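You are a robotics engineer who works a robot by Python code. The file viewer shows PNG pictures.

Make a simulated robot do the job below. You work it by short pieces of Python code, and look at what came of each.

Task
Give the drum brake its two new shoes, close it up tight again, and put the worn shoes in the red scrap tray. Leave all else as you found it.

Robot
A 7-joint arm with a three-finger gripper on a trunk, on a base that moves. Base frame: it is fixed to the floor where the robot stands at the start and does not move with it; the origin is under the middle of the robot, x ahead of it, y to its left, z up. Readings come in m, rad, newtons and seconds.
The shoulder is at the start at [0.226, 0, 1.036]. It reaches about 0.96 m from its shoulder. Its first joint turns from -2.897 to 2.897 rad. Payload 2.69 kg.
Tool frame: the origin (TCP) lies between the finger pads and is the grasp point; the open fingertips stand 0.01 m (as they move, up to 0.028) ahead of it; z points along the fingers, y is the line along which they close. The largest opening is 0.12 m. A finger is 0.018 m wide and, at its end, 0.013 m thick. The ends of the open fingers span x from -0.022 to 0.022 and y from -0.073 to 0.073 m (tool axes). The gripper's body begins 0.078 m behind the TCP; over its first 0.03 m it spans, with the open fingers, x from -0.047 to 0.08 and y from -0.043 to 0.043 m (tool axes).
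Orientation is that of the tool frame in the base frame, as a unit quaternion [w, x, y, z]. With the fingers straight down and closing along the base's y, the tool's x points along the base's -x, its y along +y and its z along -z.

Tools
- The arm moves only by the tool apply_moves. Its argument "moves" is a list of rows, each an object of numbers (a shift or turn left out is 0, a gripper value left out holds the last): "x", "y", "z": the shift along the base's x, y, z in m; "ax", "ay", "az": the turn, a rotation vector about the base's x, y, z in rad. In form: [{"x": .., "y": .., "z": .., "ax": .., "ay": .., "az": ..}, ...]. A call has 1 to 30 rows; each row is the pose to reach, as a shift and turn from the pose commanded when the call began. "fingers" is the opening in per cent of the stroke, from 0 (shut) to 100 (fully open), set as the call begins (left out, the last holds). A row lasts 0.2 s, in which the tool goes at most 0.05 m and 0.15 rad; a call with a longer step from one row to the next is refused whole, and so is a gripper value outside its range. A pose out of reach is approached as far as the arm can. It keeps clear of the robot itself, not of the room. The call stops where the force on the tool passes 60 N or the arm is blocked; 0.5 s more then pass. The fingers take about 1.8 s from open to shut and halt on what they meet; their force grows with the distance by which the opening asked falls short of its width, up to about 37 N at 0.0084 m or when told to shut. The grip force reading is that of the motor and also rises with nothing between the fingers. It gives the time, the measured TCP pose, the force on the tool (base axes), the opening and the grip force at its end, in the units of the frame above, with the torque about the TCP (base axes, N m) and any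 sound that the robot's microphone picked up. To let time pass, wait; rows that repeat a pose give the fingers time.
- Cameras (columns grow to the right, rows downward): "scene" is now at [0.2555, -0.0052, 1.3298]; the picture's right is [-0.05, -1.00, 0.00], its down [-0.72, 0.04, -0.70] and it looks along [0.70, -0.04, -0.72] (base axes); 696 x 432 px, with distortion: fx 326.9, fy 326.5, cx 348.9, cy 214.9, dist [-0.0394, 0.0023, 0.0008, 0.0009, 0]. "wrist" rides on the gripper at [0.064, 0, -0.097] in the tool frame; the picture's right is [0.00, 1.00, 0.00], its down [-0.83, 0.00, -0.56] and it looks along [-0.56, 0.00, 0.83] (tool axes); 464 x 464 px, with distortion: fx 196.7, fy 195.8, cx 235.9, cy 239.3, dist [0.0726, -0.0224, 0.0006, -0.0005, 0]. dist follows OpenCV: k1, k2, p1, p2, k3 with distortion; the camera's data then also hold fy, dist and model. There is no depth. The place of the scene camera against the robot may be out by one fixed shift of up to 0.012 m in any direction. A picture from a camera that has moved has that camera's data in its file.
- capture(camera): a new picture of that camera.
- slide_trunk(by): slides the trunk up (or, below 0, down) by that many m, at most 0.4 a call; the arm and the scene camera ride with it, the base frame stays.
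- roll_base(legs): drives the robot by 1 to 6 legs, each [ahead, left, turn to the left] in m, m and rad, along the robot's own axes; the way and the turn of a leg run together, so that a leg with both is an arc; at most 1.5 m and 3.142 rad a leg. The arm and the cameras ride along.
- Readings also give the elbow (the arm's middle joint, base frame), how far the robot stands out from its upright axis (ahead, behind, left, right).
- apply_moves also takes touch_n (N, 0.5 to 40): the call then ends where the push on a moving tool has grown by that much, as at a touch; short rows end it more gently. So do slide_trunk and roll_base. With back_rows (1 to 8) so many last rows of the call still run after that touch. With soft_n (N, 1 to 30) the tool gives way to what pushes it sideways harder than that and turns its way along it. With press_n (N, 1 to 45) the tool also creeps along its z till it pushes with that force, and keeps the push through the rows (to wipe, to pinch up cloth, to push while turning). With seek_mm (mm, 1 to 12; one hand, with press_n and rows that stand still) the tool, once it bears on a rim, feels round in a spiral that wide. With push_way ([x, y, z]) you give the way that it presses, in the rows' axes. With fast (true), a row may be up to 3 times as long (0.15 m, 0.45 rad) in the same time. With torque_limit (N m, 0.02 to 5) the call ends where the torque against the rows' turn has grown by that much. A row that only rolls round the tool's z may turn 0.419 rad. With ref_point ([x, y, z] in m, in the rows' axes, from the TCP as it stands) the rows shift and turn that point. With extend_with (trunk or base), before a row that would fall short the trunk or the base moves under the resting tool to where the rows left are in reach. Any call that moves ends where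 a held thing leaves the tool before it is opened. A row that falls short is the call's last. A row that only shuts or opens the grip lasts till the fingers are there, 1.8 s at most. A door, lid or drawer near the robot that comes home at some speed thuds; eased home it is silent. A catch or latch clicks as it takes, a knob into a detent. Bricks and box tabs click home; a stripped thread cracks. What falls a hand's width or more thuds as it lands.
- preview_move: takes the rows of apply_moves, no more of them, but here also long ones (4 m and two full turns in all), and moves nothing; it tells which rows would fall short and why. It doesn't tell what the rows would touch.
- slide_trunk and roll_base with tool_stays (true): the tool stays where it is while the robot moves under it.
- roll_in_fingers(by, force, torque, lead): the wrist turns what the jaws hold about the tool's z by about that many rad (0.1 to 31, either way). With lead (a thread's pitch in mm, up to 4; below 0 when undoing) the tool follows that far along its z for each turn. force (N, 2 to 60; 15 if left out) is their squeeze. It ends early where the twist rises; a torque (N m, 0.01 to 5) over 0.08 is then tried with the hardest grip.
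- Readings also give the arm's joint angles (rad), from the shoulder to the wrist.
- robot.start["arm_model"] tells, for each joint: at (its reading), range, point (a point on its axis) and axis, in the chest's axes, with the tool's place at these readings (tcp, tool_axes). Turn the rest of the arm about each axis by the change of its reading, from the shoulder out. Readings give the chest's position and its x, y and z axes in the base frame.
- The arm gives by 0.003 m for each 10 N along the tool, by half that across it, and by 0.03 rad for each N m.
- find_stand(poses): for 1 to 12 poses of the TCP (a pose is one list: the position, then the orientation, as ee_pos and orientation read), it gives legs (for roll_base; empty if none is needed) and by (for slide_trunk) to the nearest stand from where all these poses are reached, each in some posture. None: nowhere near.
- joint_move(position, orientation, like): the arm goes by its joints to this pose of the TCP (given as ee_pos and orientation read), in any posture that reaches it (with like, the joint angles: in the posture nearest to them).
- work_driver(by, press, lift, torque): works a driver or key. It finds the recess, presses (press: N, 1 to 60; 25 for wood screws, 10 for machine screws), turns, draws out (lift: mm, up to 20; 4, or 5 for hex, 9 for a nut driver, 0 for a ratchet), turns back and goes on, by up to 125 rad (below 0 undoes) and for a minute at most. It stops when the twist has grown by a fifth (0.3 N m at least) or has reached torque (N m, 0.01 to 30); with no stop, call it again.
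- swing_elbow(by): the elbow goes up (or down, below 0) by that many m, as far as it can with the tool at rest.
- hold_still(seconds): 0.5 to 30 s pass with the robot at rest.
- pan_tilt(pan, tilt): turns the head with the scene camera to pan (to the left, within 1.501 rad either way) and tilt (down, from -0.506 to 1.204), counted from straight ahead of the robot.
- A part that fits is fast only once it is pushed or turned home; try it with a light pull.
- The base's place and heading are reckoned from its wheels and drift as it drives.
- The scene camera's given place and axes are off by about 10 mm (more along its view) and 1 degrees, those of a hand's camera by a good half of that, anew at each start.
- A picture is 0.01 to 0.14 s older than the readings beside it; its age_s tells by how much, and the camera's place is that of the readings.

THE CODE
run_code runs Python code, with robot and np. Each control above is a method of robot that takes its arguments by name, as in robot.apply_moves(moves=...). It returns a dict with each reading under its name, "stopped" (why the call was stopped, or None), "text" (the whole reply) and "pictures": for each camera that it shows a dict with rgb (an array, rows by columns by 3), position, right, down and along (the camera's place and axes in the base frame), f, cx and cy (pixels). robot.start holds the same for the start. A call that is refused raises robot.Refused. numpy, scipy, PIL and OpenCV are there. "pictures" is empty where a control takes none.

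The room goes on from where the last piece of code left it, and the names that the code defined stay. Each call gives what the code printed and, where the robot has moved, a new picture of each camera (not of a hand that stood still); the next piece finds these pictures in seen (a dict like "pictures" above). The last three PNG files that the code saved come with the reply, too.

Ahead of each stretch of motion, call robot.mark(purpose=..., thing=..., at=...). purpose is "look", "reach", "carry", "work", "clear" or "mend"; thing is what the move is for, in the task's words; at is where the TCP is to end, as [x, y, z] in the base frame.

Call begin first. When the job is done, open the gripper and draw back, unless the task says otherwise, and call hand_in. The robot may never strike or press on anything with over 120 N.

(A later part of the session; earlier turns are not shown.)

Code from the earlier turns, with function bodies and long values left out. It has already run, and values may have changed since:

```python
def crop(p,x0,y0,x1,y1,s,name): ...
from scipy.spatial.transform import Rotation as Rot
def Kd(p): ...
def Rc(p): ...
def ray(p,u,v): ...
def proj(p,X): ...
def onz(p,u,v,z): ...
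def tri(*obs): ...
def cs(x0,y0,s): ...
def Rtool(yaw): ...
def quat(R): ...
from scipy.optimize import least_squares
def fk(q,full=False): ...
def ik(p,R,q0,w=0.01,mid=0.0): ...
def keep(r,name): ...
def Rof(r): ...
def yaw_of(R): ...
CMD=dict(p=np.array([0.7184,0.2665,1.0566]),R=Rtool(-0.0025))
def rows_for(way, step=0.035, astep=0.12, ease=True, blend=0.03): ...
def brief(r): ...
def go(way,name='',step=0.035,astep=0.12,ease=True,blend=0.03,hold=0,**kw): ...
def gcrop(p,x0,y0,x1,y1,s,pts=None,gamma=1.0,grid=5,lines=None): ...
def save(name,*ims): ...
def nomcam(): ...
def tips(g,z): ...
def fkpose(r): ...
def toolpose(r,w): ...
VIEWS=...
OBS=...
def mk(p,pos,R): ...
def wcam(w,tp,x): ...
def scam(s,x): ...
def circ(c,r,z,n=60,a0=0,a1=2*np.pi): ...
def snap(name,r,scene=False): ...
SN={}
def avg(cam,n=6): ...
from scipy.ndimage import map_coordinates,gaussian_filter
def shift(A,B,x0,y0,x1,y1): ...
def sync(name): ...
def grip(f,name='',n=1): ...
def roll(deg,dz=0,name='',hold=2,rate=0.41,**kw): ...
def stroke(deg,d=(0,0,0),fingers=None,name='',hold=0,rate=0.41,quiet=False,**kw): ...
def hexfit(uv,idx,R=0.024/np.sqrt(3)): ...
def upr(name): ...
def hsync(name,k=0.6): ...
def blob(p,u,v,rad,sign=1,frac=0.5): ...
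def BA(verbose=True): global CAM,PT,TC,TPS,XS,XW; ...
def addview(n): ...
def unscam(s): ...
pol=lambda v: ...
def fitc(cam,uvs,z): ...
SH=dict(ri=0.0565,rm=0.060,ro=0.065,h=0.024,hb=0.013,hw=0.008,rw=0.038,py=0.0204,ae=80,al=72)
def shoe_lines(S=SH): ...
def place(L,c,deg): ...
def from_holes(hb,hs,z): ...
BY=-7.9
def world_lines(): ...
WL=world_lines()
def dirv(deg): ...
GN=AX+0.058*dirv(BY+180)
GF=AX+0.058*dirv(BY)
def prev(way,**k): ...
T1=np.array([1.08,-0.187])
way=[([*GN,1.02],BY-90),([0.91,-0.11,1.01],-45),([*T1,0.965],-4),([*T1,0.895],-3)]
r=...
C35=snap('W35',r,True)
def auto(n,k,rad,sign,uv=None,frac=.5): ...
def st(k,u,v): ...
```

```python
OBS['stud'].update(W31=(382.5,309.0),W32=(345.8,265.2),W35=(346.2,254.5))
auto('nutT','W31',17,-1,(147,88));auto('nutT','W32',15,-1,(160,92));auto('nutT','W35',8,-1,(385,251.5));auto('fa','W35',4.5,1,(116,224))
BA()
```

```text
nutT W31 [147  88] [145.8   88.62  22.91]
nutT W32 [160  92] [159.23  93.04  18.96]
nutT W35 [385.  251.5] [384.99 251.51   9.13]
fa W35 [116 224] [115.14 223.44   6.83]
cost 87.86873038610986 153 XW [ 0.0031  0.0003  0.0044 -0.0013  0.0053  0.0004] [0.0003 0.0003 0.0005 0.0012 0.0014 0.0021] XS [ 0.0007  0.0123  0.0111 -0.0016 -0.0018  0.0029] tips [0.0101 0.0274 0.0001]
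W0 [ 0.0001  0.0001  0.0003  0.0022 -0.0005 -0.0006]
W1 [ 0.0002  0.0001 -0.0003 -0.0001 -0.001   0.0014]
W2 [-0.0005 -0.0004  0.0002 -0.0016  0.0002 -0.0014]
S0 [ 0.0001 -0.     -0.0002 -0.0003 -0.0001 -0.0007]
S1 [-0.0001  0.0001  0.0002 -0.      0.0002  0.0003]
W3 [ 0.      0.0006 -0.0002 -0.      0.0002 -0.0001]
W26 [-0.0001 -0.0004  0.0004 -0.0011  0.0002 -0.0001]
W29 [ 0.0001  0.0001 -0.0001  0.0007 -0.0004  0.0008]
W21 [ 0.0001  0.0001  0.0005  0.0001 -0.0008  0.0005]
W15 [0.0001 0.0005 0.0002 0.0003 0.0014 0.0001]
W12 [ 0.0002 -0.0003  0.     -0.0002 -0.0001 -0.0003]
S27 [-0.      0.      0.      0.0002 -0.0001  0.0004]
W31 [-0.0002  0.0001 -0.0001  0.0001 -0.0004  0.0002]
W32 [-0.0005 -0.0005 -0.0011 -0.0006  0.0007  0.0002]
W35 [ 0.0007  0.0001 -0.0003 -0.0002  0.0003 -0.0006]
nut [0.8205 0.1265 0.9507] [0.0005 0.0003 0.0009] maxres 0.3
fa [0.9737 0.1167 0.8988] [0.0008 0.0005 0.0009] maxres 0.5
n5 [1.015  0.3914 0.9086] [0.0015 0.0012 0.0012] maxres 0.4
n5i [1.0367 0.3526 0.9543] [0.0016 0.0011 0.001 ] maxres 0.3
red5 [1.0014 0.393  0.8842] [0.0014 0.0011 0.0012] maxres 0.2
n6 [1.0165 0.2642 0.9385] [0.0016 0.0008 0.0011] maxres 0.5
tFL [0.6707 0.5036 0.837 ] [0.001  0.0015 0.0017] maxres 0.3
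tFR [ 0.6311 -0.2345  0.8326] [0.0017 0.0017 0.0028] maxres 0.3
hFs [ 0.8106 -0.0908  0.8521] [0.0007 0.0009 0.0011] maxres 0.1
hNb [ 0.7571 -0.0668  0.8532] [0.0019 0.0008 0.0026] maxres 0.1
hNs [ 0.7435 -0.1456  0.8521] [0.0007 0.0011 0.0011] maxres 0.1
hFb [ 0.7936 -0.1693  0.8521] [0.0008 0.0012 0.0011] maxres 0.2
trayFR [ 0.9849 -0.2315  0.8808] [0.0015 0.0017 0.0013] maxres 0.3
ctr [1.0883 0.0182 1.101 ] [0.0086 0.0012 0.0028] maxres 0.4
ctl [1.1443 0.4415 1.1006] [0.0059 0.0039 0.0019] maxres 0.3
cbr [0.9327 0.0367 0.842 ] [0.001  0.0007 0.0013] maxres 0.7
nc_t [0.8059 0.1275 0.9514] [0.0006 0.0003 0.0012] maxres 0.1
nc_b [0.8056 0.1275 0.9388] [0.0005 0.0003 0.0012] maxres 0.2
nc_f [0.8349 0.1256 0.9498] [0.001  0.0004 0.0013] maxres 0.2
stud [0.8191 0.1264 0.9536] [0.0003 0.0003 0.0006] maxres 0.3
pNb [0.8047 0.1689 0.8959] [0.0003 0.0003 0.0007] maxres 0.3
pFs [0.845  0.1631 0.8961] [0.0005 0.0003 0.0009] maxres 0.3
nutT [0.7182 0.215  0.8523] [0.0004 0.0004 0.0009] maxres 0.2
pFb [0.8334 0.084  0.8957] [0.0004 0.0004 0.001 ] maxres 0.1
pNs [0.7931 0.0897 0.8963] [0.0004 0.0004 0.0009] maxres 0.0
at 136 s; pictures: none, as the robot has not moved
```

```python
AX=np.array([0.8191,0.1264]);BY=-8.2
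GF=AX+0.058*dirv(BY);print(TPS['W35'][0],np.degrees(yaw_of(TPS['W35'][1])),GF,'W31',TPS['W31'][0],np.degrees(yaw_of(TPS['W31'][1])),AX-0.058*dirv(BY))
CMD['p']=TPS['W35'][0].copy()
r=go([([*GF,0.935],BY+90),([*GF,0.9125],BY+90)],'far shoe',step=0.005,touch_n=4,ease=False)
C36=snap('W36',r,True)
assert not r['stopped']
r=grip(0,'grip old far',2)
C37=snap('W37',r,True);SN['W37']['avg']=avg('wrist')
F=np.array(r['mean force'])
if np.linalg.norm(F[:2])<4:
    robot.mark(purpose='carry',thing='far worn shoe',at=[1.08,-0.11,0.882])
    r=go([([*GF,0.94],BY+90)],'lift old far',step=0.005,touch_n=12)
    C38=snap('W38',r,True);SN['W38']['avg']=avg('wrist')
    save('a.png',gcrop(C37,215,105,400,260,4,gamma=.6,grid=10),gcrop(C38,215,105,400,260,4,gamma=.6,grid=10))
    save('b.png',gcrop(SN['W38']['s'],175,190,285,280,10,gamma=.7))
```

```text
[0.8777 0.1189 0.9461] 82.10211645442232 [0.8765 0.1181] W31 [0.762  0.1342 0.9126] -97.61391288865244 [0.7617 0.1347]
t 137.6 pos [0.8757, 0.1183, 0.9138] yaw 82.05 zax [ 0.002  0.001 -1.   ] F [0.3, 0.2, 0.4] M [0.0, -0.01, -0.01] gap 0.0253 gf 0.1 q [-1.321, 1.822, 1.471, 1.848, -1.838, -1.593, -1.979] trunk [-0.616, -0.002] stopped None
   >> joints allow a turn about the tool's z of: [4.887, -1.047]
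   meas-cmd [-0.807   0.1725  1.3   ]
W36 ee [0.8757 0.1183 0.9138] cam [0.8756 0.1177 0.9132] fk [0.8766 0.1184 0.9119] cmd [0.8765 0.1181 0.9125]
t 138.8 pos [0.8755, 0.1183, 0.914] yaw 81.89 zax [ 0.004  0.001 -1.   ] F [-1.5, 1.0, 0.5] M [0.05, 0.03, 0.0] gap 0.0136 gf 36.3 q [-1.321, 1.822, 1.471, 1.848, -1.838, -1.595, -1.976] trunk [-0.616, -0.002] stopped None
   >> mean force: [-0.44, 0.36, -0.04]
   >> joints allow a turn about the tool's z of: [4.887, -1.047]
W37 ee [0.8755 0.1183 0.914 ] cam [0.8756 0.1177 0.9133] fk [0.8762 0.1186 0.9119] cmd [0.8765 0.1181 0.9125]
t 140.6 pos [0.8763, 0.1169, 0.94] yaw 81.89 zax [ 0.004  0.001 -1.   ] F [0.5, 0.0, -0.4] M [-0.02, -0.02, -0.01] gap 0.0136 gf 37.3 q [-1.321, 1.861, 1.436, 1.826, -1.883, -1.623, -1.965] trunk [-0.616, -0.002] stopped None
   >> joints allow a turn about the tool's z of: [4.887, -1.047]
   meas-cmd [-0.207  -1.2275  0.    ]
W38 ee [0.8763 0.1169 0.94  ] cam [0.8774 0.1168 0.9408] fk [0.8758 0.1181 0.9385] cmd [0.8765 0.1181 0.94  ]
at 141 s; pictures: scene, wrist, a.png, b.png
```

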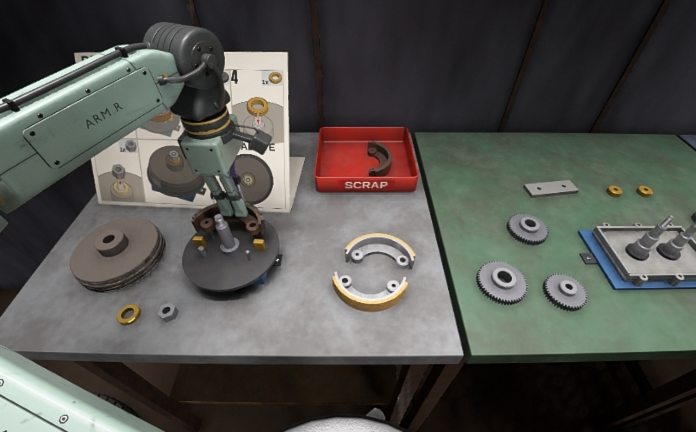

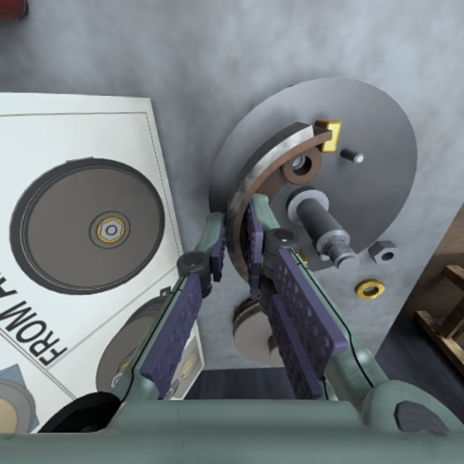

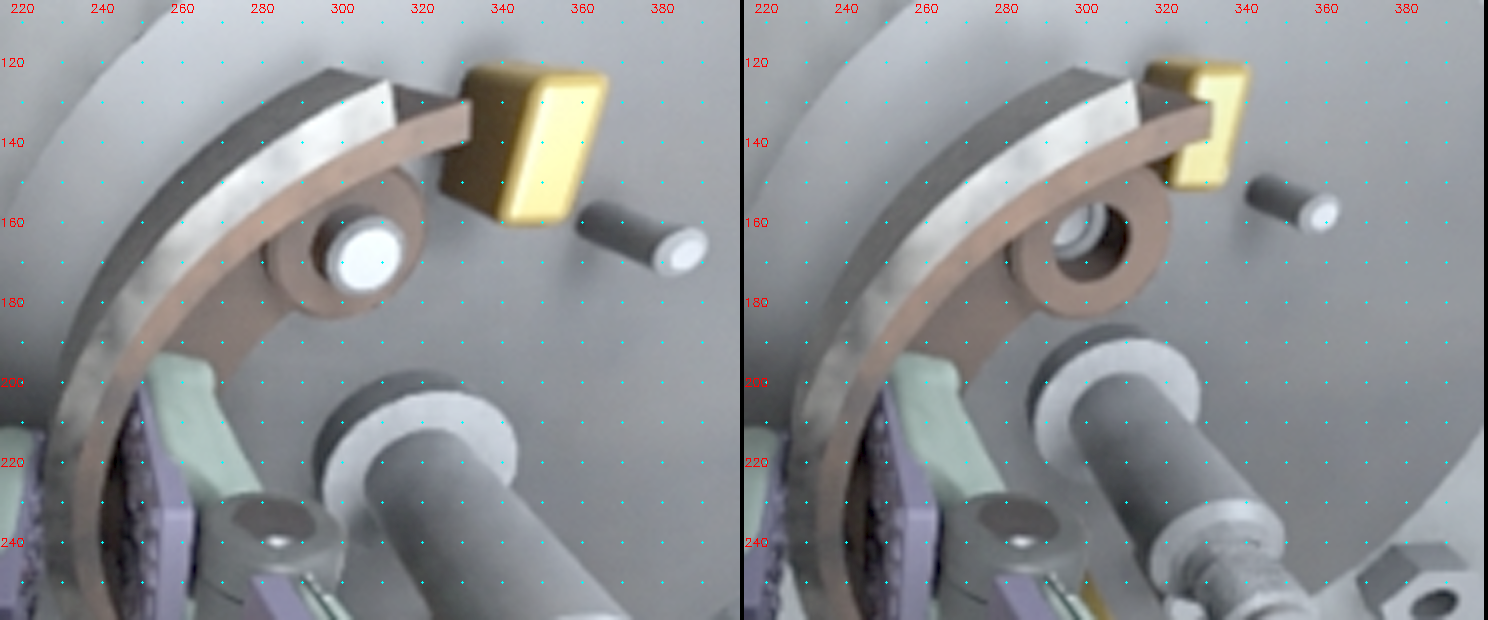

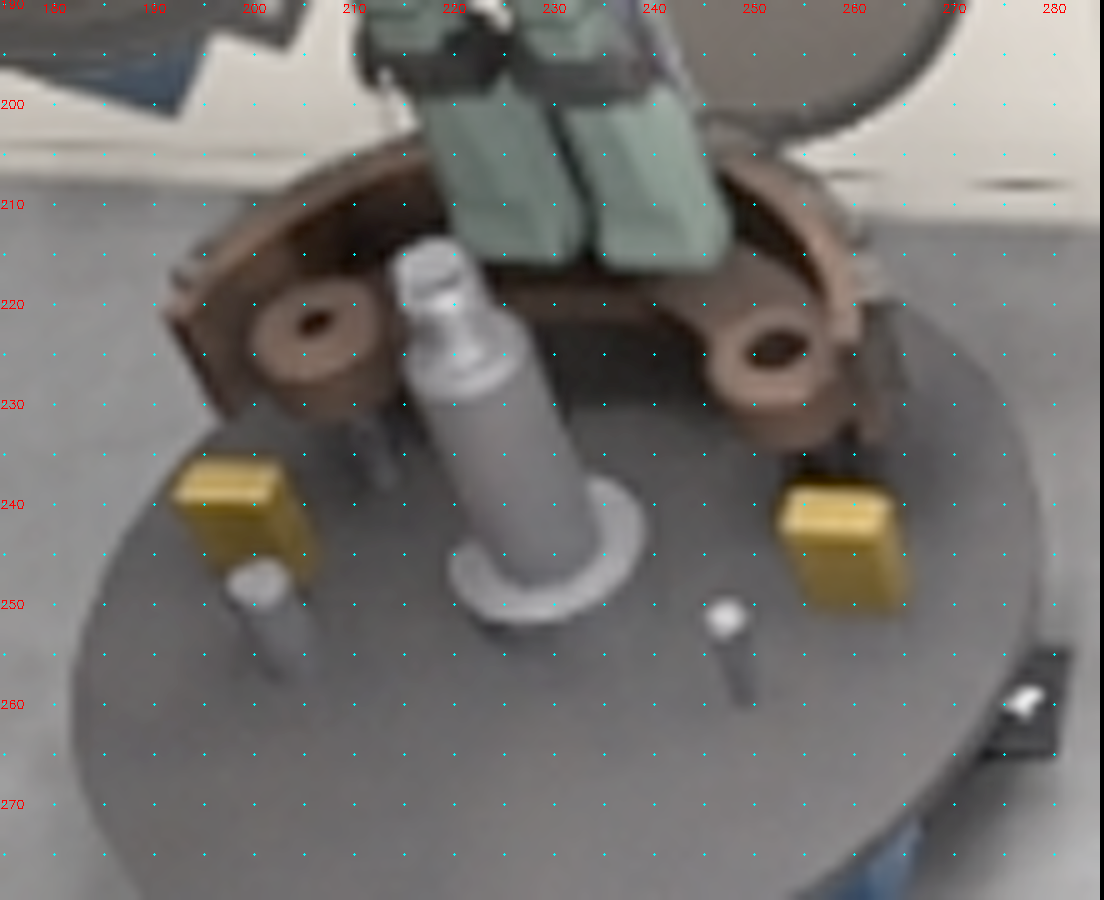

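```python
T2=np.array([1.078,-0.113])
way=[([*GF,1.02],BY+90),([0.90,-0.10,1.005],45),([*T2,0.965],0),([*T2,0.895],-3)]
if prev(way+[([*T2,0.875],-3)]):
    r=go(way,'to tray2',blend=0.03)
    C39=snap('W39',r,True)
```

```text
18 every row is in reach
t 144.8 pos [1.0779, -0.1142, 0.8948] yaw -2.86 zax [-0.002  0.    -1.   ] F [-0.4, 0.1, -0.8] M [-0.02, 0.03, 0.01] gap 0.0136 gf 37.3 q [-0.44, 1.721, 1.552, 1.052, -1.693, -1.665, -0.572] trunk [-0.616, -0.002] stopped None
   >> joints allow a turn about the tool's z of: [3.491, -2.443]
   meas-cmd [-0.1 -1.2 -0.2]
W39 ee [ 1.0779 -0.1142  0.8948] cam [ 1.0783 -0.1153  0.8954] fk [ 1.0783 -0.1135  0.8937] cmd [ 1.078 -0.113  0.895]
at 145 s; pictures: scene, wrist
```

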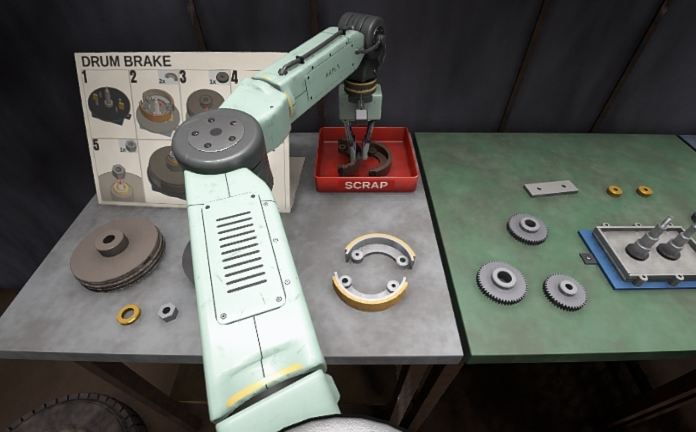

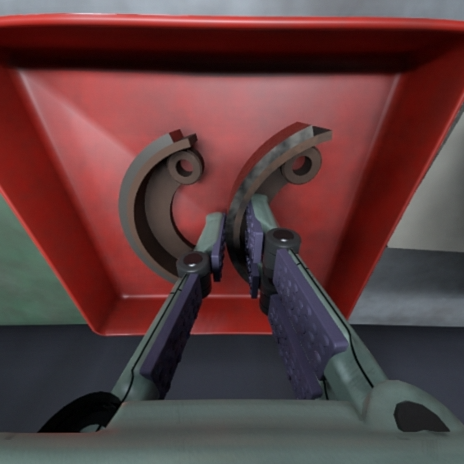

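```python
r=go([([*T2,0.872],-3)],'set old far',step=0.003,touch_n=3,ease=False)
assert r['stopped']
C40=snap('W40',r);hsync('W40',0.3)
robot.mark(purpose='clear',thing='far worn shoe',at=[*T2,0.97])
r=grip(21,'release old far')
NF=from_holes(PT['hFb'],PT['hFs'],0.8392);PF=NF[0][:2]+0.0583*dirv(NF[1]);print(NF,PF)
robot.mark(purpose='reach',thing='far new shoe',at=[*PF,0.879])
r=go([([*CMD['p'][:2],0.96],-3),([*PF,0.96],NF[1]+90),([*PF,0.908],NF[1]+90)],'to new far',blend=0.035)
C41=snap('W41',r,True);SN['W41']['avg']=avg('wrist')
save('a.png',gcrop(C41,195,100,420,290,5,gamma=1.3,grid=10,lines=[proj(C41,l) for l in place(shoe_lines(),*NF)]))
```

```text
t 146.7 pos [1.0775, -0.1146, 0.8827] yaw -2.86 zax [-0.002  0.    -1.   ] F [0.9, -1.1, -0.8] M [0.0, 0.04, -0.03] gap 0.0136 gf 37.1 q [-0.447, 1.702, 1.552, 1.068, -1.677, -1.653, -0.579] trunk [-0.616, -0.003] stopped stopped in row 7: the force on the tool changed by as much as was asked; the commanded pose now lies on the row's line, as far along as the tool got
   >> joints allow a turn about the tool's z of: [3.491, -2.443]
   >> stopped in row 7: the force on the tool changed by as much as was asked; the commanded pose now lies on the row's line, as far along as the tool got
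   meas-cmd [0. 0. 0.]
W40 ee [ 1.0775 -0.1146  0.8827] cam [ 1.0774 -0.1144  0.883 ] fk [ 1.0776 -0.1134  0.8825] cmd [ 1.0775 -0.1146  0.8827]
t 147.2 pos [1.0769, -0.1137, 0.8844] yaw -2.86 zax [-0.002  0.    -1.   ] F [-0.6, 0.1, 0.7] M [0.01, -0.01, -0.02] gap 0.0255 gf 0.1 q [-0.445, 1.702, 1.55, 1.066, -1.677, -1.655, -0.578] trunk [-0.616, -0.003] stopped None
   >> mean force: [-0.01, -0.3, -0.33]
   >> joints allow a turn about the tool's z of: [3.491, -2.443]
(array([ 0.7822, -0.1257,  0.8392]), np.float64(-12.224595795040383)) [ 0.8392 -0.138 ]
t 151.0 pos [0.8383, -0.1367, 0.9098] yaw 77.82 zax [ 0.002  0.004 -1.   ] F [0.4, 0.2, 0.0] M [0.0, -0.02, -0.02] gap 0.0255 gf 0.1 q [-0.867, 1.84, 1.435, 2.063, -1.869, -1.566, -2.574] trunk [-0.616, -0.003] stopped None
   >> joints allow a turn about the tool's z of: [5.585, -0.524]
   meas-cmd [-0.8643  1.3291  1.8   ]
W41 ee [ 0.8383 -0.1367  0.9098] cam [ 0.8384 -0.1365  0.9089] fk [ 0.838  -0.1366  0.9095] cmd [ 0.8392 -0.138   0.908 ]
at 151 s; pictures: scene, wrist, a.png
```

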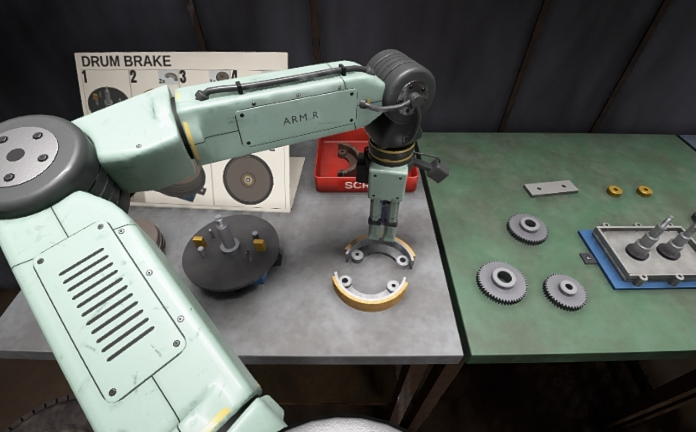

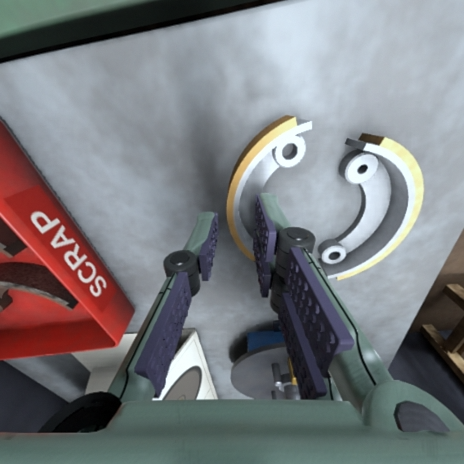

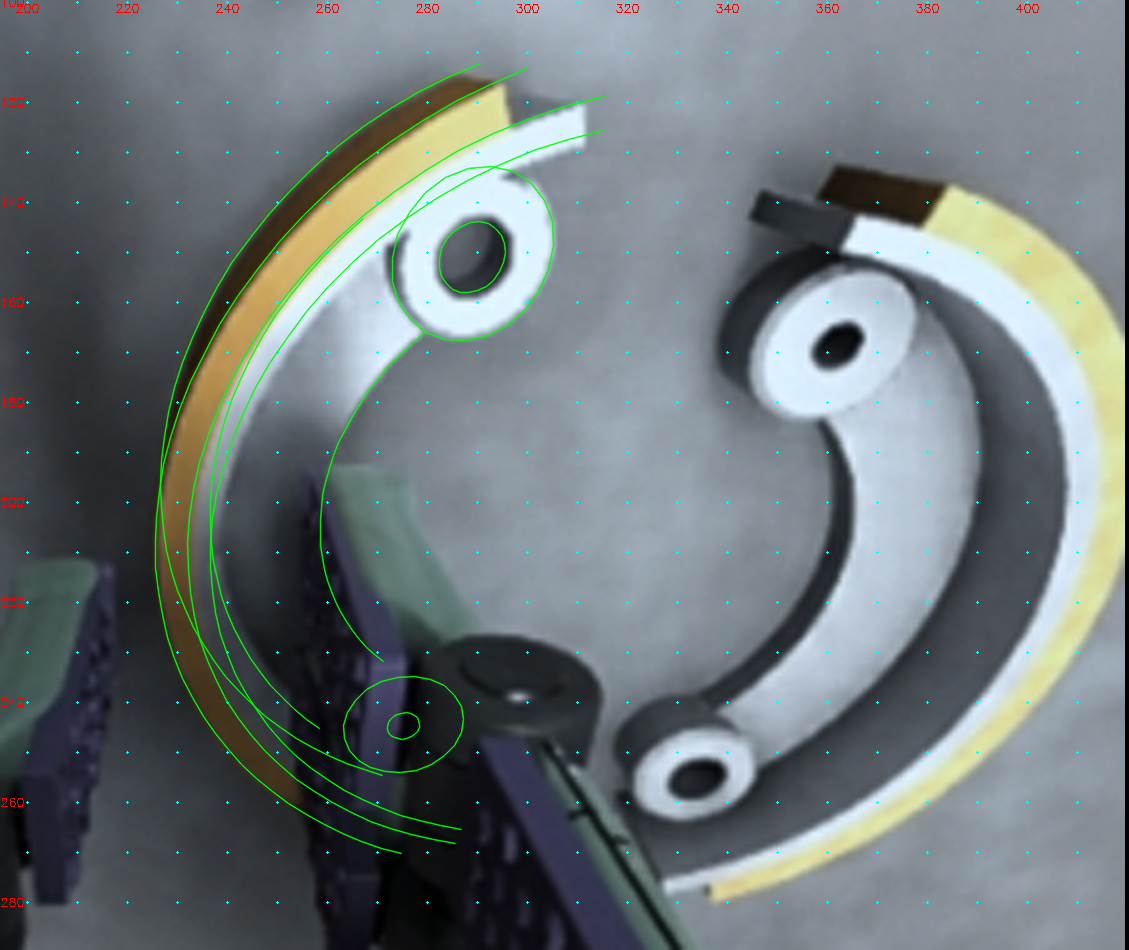

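```python
hsync('W41',0.5)
PF=NF[0][:2]+0.0578*dirv(NF[1])
r=go([([*PF,0.90],NF[1]+90),([*PF,0.879],NF[1]+90)],'at new far',step=0.005,touch_n=4,ease=False)
C42=snap('W42',r,True)
assert not r['stopped']
r=grip(0,'grip new far',2)
C43=snap('W43',r,True);SN['W43']['avg']=avg('wrist')
robot.mark(purpose='carry',thing='far new shoe',at=[*GF,0.9125])
r=go([([*PF,1.02],NF[1]+90),([*GF,1.02],BY+90),([*GF,0.948],BY+90)],'carry new far',step=0.03,blend=0.025)
C44=snap('W44',r,True);SN['W44']['avg']=avg('wrist');SN['W44']['savg']=avg('scene')
save('a.png',gcrop(C38,215,105,400,260,4,gamma=.6,grid=10),gcrop(C44,215,105,400,260,4,gamma=.9,grid=10))
save('c.png',gcrop(C42,215,105,400,260,4,gamma=1,grid=10),gcrop(C43,215,105,400,260,4,gamma=1,grid=10))
save('b.png',gcrop(SN['W44']['savg'],175,190,285,280,10,gamma=.7))
```

```text
t 152.9 pos [0.8403, -0.1386, 0.879] yaw 77.75 zax [-0.003 -0.003 -1.   ] F [-0.3, -0.4, 0.6] M [-0.02, -0.03, 0.01] gap 0.0255 gf 0.1 q [-0.86, 1.805, 1.499, 2.079, -1.813, -1.517, -2.58] trunk [-0.616, -0.003] stopped None
   >> joints allow a turn about the tool's z of: [5.585, -0.524]
   meas-cmd [ 1.6244 -0.6768  0.    ]
W42 ee [ 0.8403 -0.1386  0.879 ] cam [ 0.8401 -0.1382  0.8788] fk [ 0.8397 -0.1387  0.8781] cmd [ 0.8387 -0.1379  0.879 ]
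t 154.0 pos [0.8402, -0.1386, 0.8788] yaw 77.75 zax [-0.003 -0.003 -1.   ] F [-0.8, 1.0, -0.2] M [0.02, 0.0, 0.05] gap 0.014 gf 36.3 q [-0.862, 1.805, 1.499, 2.079, -1.813, -1.517, -2.58] trunk [-0.616, -0.003] stopped None
   >> mean force: [-0.37, 0.14, 0.1]
   >> joints allow a turn about the tool's z of: [5.585, -0.524]
W43 ee [ 0.8402 -0.1386  0.8788] cam [ 0.84   -0.1382  0.8787] fk [ 0.8397 -0.1379  0.8781] cmd [ 0.8387 -0.1379  0.879 ]
t 157.9 pos [0.8774, 0.1157, 0.9465] yaw 81.81 zax [ 0.006 -0.    -1.   ] F [0.3, -0.7, -1.0] M [0.0, -0.03, -0.03] gap 0.014 gf 36.6 q [-1.304, 1.792, 1.374, 1.817, -1.834, -1.7, -1.979] trunk [-0.616, -0.003] stopped None
   >> joints allow a turn about the tool's z of: [4.887, -1.047]
   meas-cmd [ 0.893  -2.4275 -1.5   ]
W44 ee [0.8774 0.1157 0.9465] cam [0.879  0.1161 0.945 ] fk [0.8776 0.1167 0.9445] cmd [0.8765 0.1181 0.948 ]
at 158 s; pictures: scene, wrist, a.png, c.png, b.png
```

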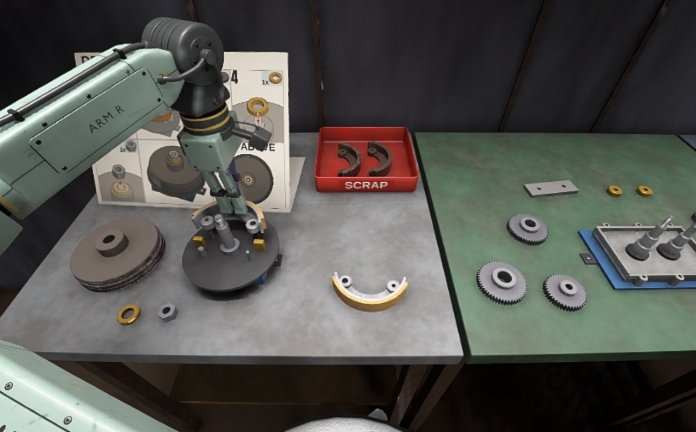

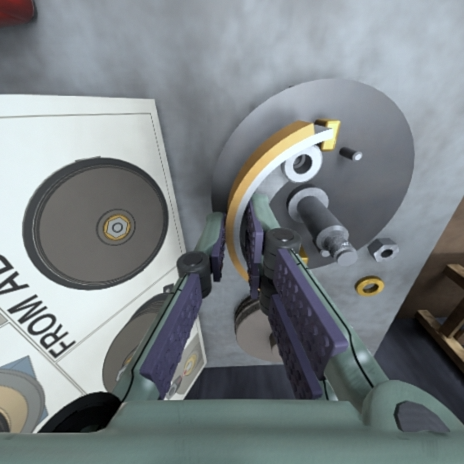

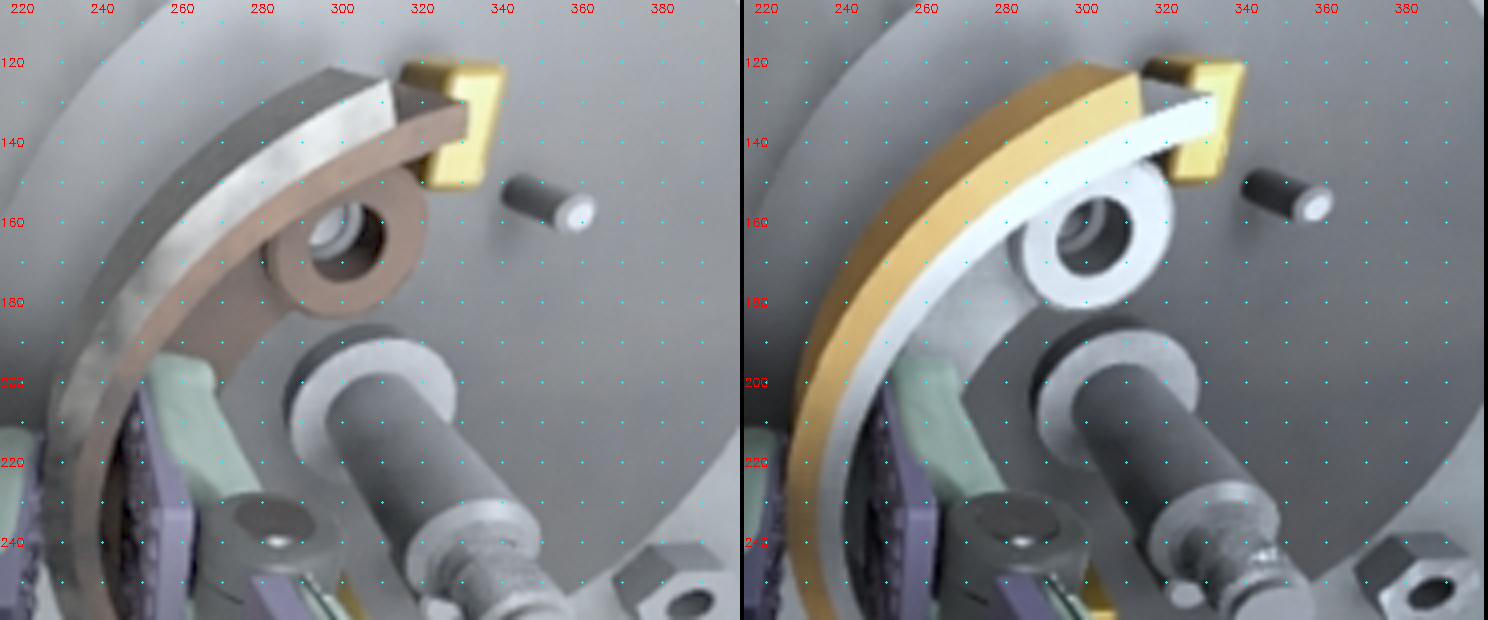

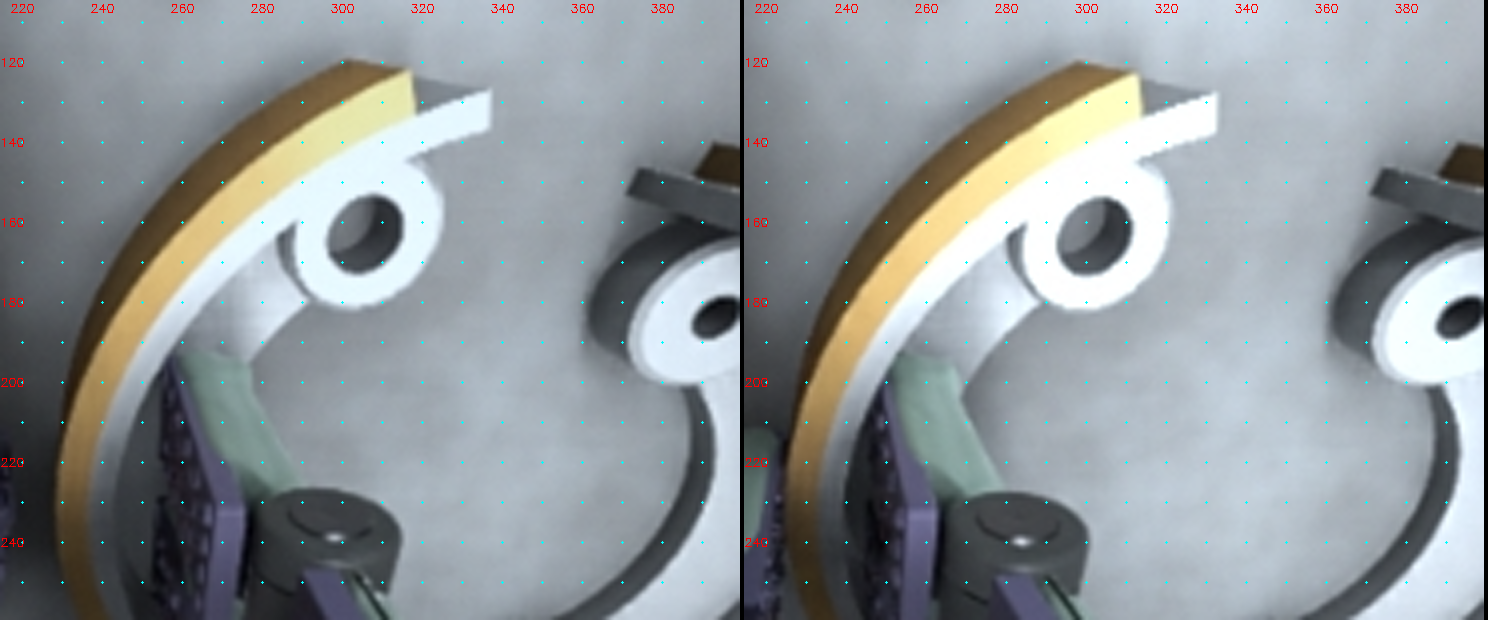

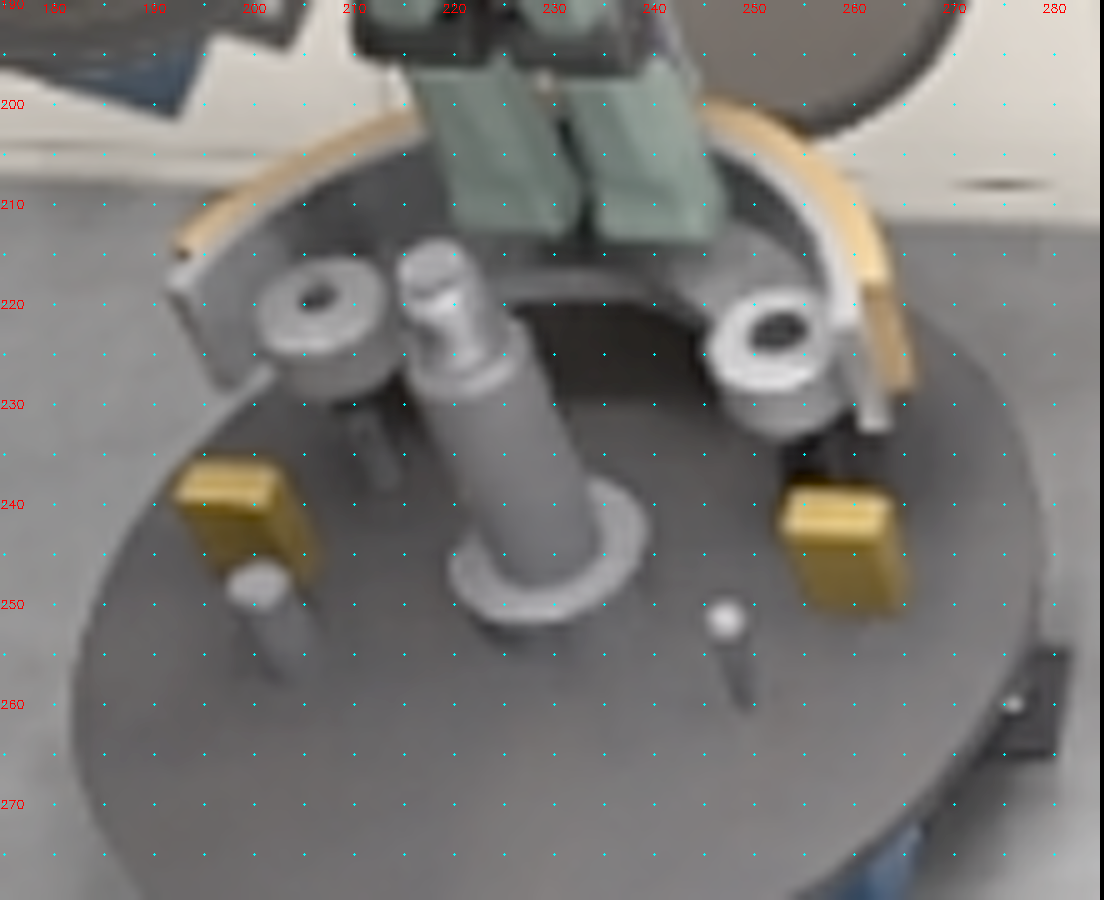

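```python
def edges(cam,X,search=3.0,minmag=6):
    """for an ordered 3D polyline: subpixel edge points along image normals"""
    uv=proj(cam,X);t=np.gradient(uv,axis=0);t/=np.linalg.norm(t,axis=1)[:,None];n=np.c_[-t[:,1],t[:,0]]
    s=np.arange(-search,search+.01,.1);im=cam['rgb'].astype(float)
    U=uv[:,None,:]+s[None,:,None]*n[:,None,:]
    prof=np.stack([map_coordinates(im[...,c],[U[...,1],U[...,0]],order=3,mode='nearest') for c in range(3)],-1)
    g=np.linalg.norm(np.gradient(prof,axis=1),axis=2)*10
    k=(g*np.exp(-(s/search)**2/2)).argmax(1)
    for i in range(len(k)):
        while 0<k[i]<len(s)-1 and max(g[i,k[i]-1],g[i,k[i]+1])>g[i,k[i]]: k[i]+=1 if g[i,k[i]+1]>g[i,k[i]-1] else -1
    ok=(g[np.arange(len(k)),k]>minmag)&(k>0)&(k<len(s)-1)
    return uv+s[k][:,None]*n,n,ok
D=np.radians
def hand_curves(S):
    O=(0,0)
    return [circ(O,S['ri'],S['h'],8,D(-76),D(-70)),circ(O,S['ri'],S['h'],14,D(-25),D(25)),circ(O,S['rm'],S['h'],36,D(-66),D(35)),circ(O,S['ro'],S['h'],40,D(-66),D(40)),circ(O,S['ro'],0,16,D(-66),D(-25)),
      circ((S['py'],-.04),S['rb'],S['hb'],24),circ((S['py'],-.04),S['rB'],S['hb'],16,D(70),D(230)),
      np.array([[r_*np.cos(D(-S['ae'])),r_*np.sin(D(-S['ae'])),S['h']] for r_ in np.linspace(S['ri']+.001,S['rm']-.001,4)]),
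      np.array([[r_*np.cos(D(-S['al'])),r_*np.sin(D(-S['al'])),S['h']] for r_ in np.linspace(S['rm']+.001,S['ro']-.001,4)])]
def full_curves(S):
    O=(0,0)
    return [circ(O,S['ri'],S['h'],40,D(-74),D(74)),circ(O,S['rm'],S['h'],36,D(-66),D(66)),circ(O,S['ro'],S['h'],40,D(-66),D(66)),
      circ((S['py'],-.04),S['rb'],S['hb'],24),circ((S['py'],.04),S['rs'],S['hb'],24),circ((S['py'],-.04),S['rB'],S['hb'],24,D(90),D(360)),circ((S['py'],.04),S['rB'],S['hb'],24,D(20),D(260)),
      np.array([[r_*np.cos(D(S['ae'])),r_*np.sin(D(S['ae'])),S['h']] for r_ in np.linspace(S['ri']+.001,S['rm']-.001,4)]),
      np.array([[r_*np.cos(D(S['al'])),r_*np.sin(D(S['al'])),S['h']] for r_ in np.linspace(S['rm']+.001,S['ro']-.001,4)])]
SH.update(ri=.0557,rm=.0593,ro=.0645,rb=.005,rs=.003,rB=.011,ae=78,al=70)
def xf(L,x): R=Rot.from_euler('xyz',x[3:6]);return [R.apply(l)+x[:3] for l in L]
def efit(items,x0,prior,searches=(4,2.5,1.5),extra=None):
    # items(x) -> list of (cam,curve)
    x=np.array(x0,float)
    for se in searches:
        E=[edges(c_,X,se) for c_,X in items(x)]
        def f(x):
            rs=[(((proj(c_,X)-e)*n).sum(1)[ok])/.5 for (c_,X),(e,n,ok) in zip(items(x),E)]
            return np.concatenate(rs+[(x-x0)/prior]+([extra(x)] if extra else []))
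        s=least_squares(f,x,x_scale=prior,loss='soft_l1');x=s.x
    ne=sum(ok.sum() for _,_,ok in E);print('edges',ne,'median px',np.median(np.abs(s.fun[:ne]))*.5)
    return x,np.sqrt(np.diag(np.linalg.inv(s.jac.T@s.jac)))
# shape from the two new shoes lying on the table
keys=['ri','rm','ro','h','hb','rb','rs','rB','ae','al','py']
A41=wcam(SN['W41']['avg'],SN['W41']['tp'],XW)
NN=from_holes(onz(CAM['S27'],*OBS['hNb']['S27'],.8521),PT['hNs'],0.8392)
def it(x):
    S=dict(SH);S.update(zip(keys,x[6:]))
    return [(A41,l) for l in xf(full_curves(S),np.r_[x[0],x[1],.8392,0,0,x[2]])+xf(hand_curves(S),np.r_[x[3],x[4],.8392,0,0,x[5]])]
x0=np.r_[NN[0][:2],D(NN[1]),NF[0][:2],D(NF[1]),[SH[k] for k in keys]]
x,sd=efit(it,x0,np.array([.003,.003,.03]*2+[.001]*8+[2,2,.001]))
print(x[:6]-x0[:6],np.degrees(x[[2,5]]),dict(zip(keys,x[6:].round(4))),sd)
SH.update(zip(keys,x[6:]));NN2=(np.r_[x[:2],.8392],np.degrees(x[2]))
save('a.png',gcrop(A41,215,105,430,290,5,grid=0,lines=[proj(A41,l) for _,l in it(x)]))
```

```text
edges 370 median px 0.1360981568194274
[-0.0003 -0.0005  0.013   0.     -0.0004  0.0187] [-189.5841  -11.1543] {'ri': np.float64(0.0552), 'rm': np.float64(0.0594), 'ro': np.float64(0.0644), 'h': np.float64(0.0255), 'hb': np.float64(0.0134), 'rb': np.float64(0.0052), 'rs': np.float64(0.003), 'rB': np.float64(0.0107), 'ae': np.float64(78.8446), 'al': np.float64(70.397), 'py': np.float64(0.0195)} [0.0002 0.0002 0.0022 0.0001 0.0001 0.0039 0.0001 0.0002 0.0002 0.0003
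 0.0003 0.0001 0.0002 0.0001 0.359  0.2979 0.0002]
at 158 s; pictures: a.png
```

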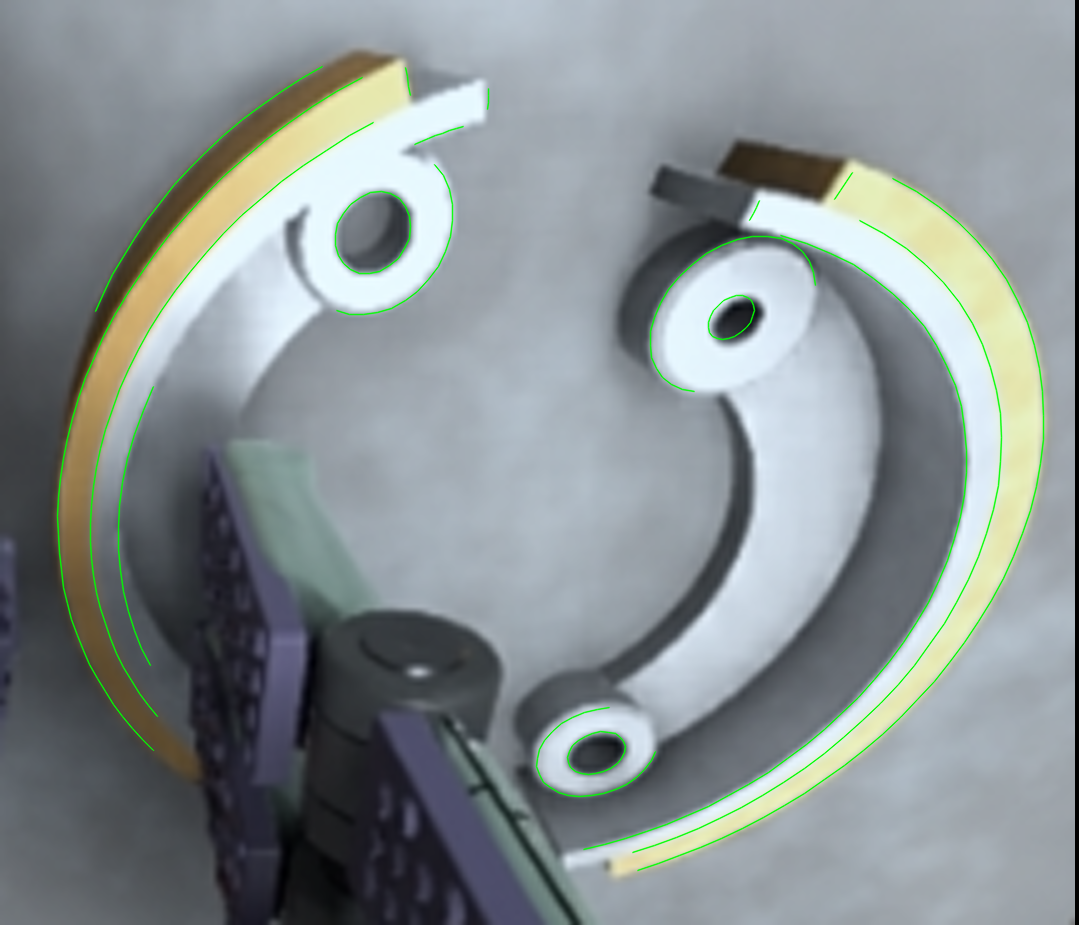

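```python
def endl(S,sg): return [np.array([[r_*np.cos(D(sg*S['ae'])),r_*np.sin(D(sg*S['ae'])),S['h']] for r_ in np.linspace(S['ri']+.001,S['rm']-.001,4)]),
      np.array([[r_*np.cos(D(sg*S['al'])),r_*np.sin(D(sg*S['al'])),S['h']] for r_ in np.linspace(S['rm']+.001,S['ro']-.001,4)])]
def hand_curves(S):
    O=(0,0)
    return [circ(O,S['ri'],S['h'],8,D(-76),D(-70)),circ(O,S['ri'],S['h'],14,D(-20),D(20)),circ(O,S['rm'],S['h'],36,D(-66),D(30)),circ(O,S['ro'],S['h'],40,D(-66),D(35)),circ(O,S['ro'],0,16,D(-66),D(-25)),
      circ((S['py'],-.04),S['rb'],S['hb'],24),circ((S['bx'],-S['by']),S['rB'],S['hb'],16,D(100),D(230))]+endl(S,-1)
def full_curves(S):
    O=(0,0)
    return [circ(O,S['ri'],S['h'],40,D(-74),D(74)),circ(O,S['rm'],S['h'],36,D(-66),D(66)),circ(O,S['ro'],S['h'],40,D(-66),D(66)),
      circ((S['py'],-.04),S['rb'],S['hb'],24),circ((S['py'],.04),S['rs'],S['hb'],24),circ((S['bx'],-S['by']),S['rB'],S['hb'],24,D(90),D(360)),circ((S['bx'],S['by']),S['rB'],S['hb'],24,D(20),D(260))]+endl(S,1)
SH.update(py=.0204,bx=.0197,by=.0395)
keys=['ri','rm','ro','h','hb','rb','rs','rB','ae','al','py','bx','by']
x0=np.r_[NN[0][:2],D(NN[1]),NF[0][:2],D(NF[1]),[SH[k] for k in keys]]
x,sd=efit(it,x0,np.array([.003,.003,.03]*2+[.001]*8+[2,2,.001,.001,.001]))
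print(x[:6]-x0[:6],np.degrees(x[[2,5]]),dict(zip(keys,x[6:].round(4).tolist())))
SH.update(zip(keys,x[6:]));NN2=(np.r_[x[:2],.8392],np.degrees(x[2]))
# in-hand fits; G frame = tool frame turned so that +x is outward (tool -y), +y = tool -x, z up
RG=Rot.from_matrix(np.array([[0,-1,0],[-1,0,0],[0,0,-1.]]))
def gcam(w): return wcam(w,(np.zeros(3),RG.inv()),XW)
def inhand(w,worn=False,tilt=.006):
    cam=gcam(w)
    def items(x):
        S=dict(SH);S['ro']+=x[6]
        return [(cam,l) for l in xf(hand_curves(S),x[:6])]
    x,sd=efit(items,[-.0578,0,-.039,0,0,0,0],np.array([.002,.002,.001,tilt,tilt,.04,.001 if worn else .0002]))
    print('   pose mm',(x[:3]*1000).round(2),'deg',np.degrees(x[3:6]).round(2),'dro',round(x[6]*1000,2),'sd',(sd[:3]*1000).round(2),np.degrees(sd[3:6]).round(2))
    H=xf([np.array([[SH['py'],-.04,0],[SH['py'],.04,0],[SH['py'],-.04,SH['hb']],[SH['py'],.04,SH['hb']]])],x[:6])[0];print('   holes',(H[:2]*1000).round(2).tolist())
    return x,H,gcrop(cam,215,110,345,290,4,grid=0,gamma=.7,lines=[proj(cam,l) for _,l in items(x)])
FI={n:inhand(SN[n]['avg'],n in('W32','W38')) for n in ('W32','W38','W44')}
save('a.png',*[FI[n][2] for n in FI])
```

```text
edges 374 median px 0.1195929328566326
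[-0.0004 -0.0002  0.0075 -0.0001 -0.0002  0.0156] [-189.9034  -11.3331] {'ri': 0.0554, 'rm': 0.0596, 'ro': 0.0646, 'h': 0.0251, 'hb': 0.013, 'rb': 0.0052, 'rs': 0.0032, 'rB': 0.0107, 'ae': 78.7526, 'al': 70.1891, 'py': 0.0199, 'bx': 0.0193, 'by': 0.0402}
edges 154 median px 0.17939953836168812
   pose mm [-57.55  -0.15 -37.43] deg [-0.34 -0.3   0.11] dro -0.0 sd [0.1  0.22 0.42] [0.22 0.22 0.24]
   holes [[-37.57, -40.11, -37.08], [-37.73, 39.89, -37.56]]
edges 153 median px 0.1804971927231397
   pose mm [-57.53   0.31 -38.14] deg [-0.24 -0.23  1.09] dro -0.03 sd [0.1  0.21 0.43] [0.21 0.22 0.25]
   holes [[-36.87, -39.31, -37.89], [-38.39, 40.68, -38.23]]
edges 160 median px 0.1355263404222541
   pose mm [-57.56   0.13 -39.39] deg [ 0.11 -0.22  0.27] dro -0.02 sd [0.11 0.2  0.43] [0.21 0.23 0.24]
   holes [[-37.46, -39.78, -39.38], [-37.84, 40.22, -39.24]]
at 158 s; pictures: a.png
```

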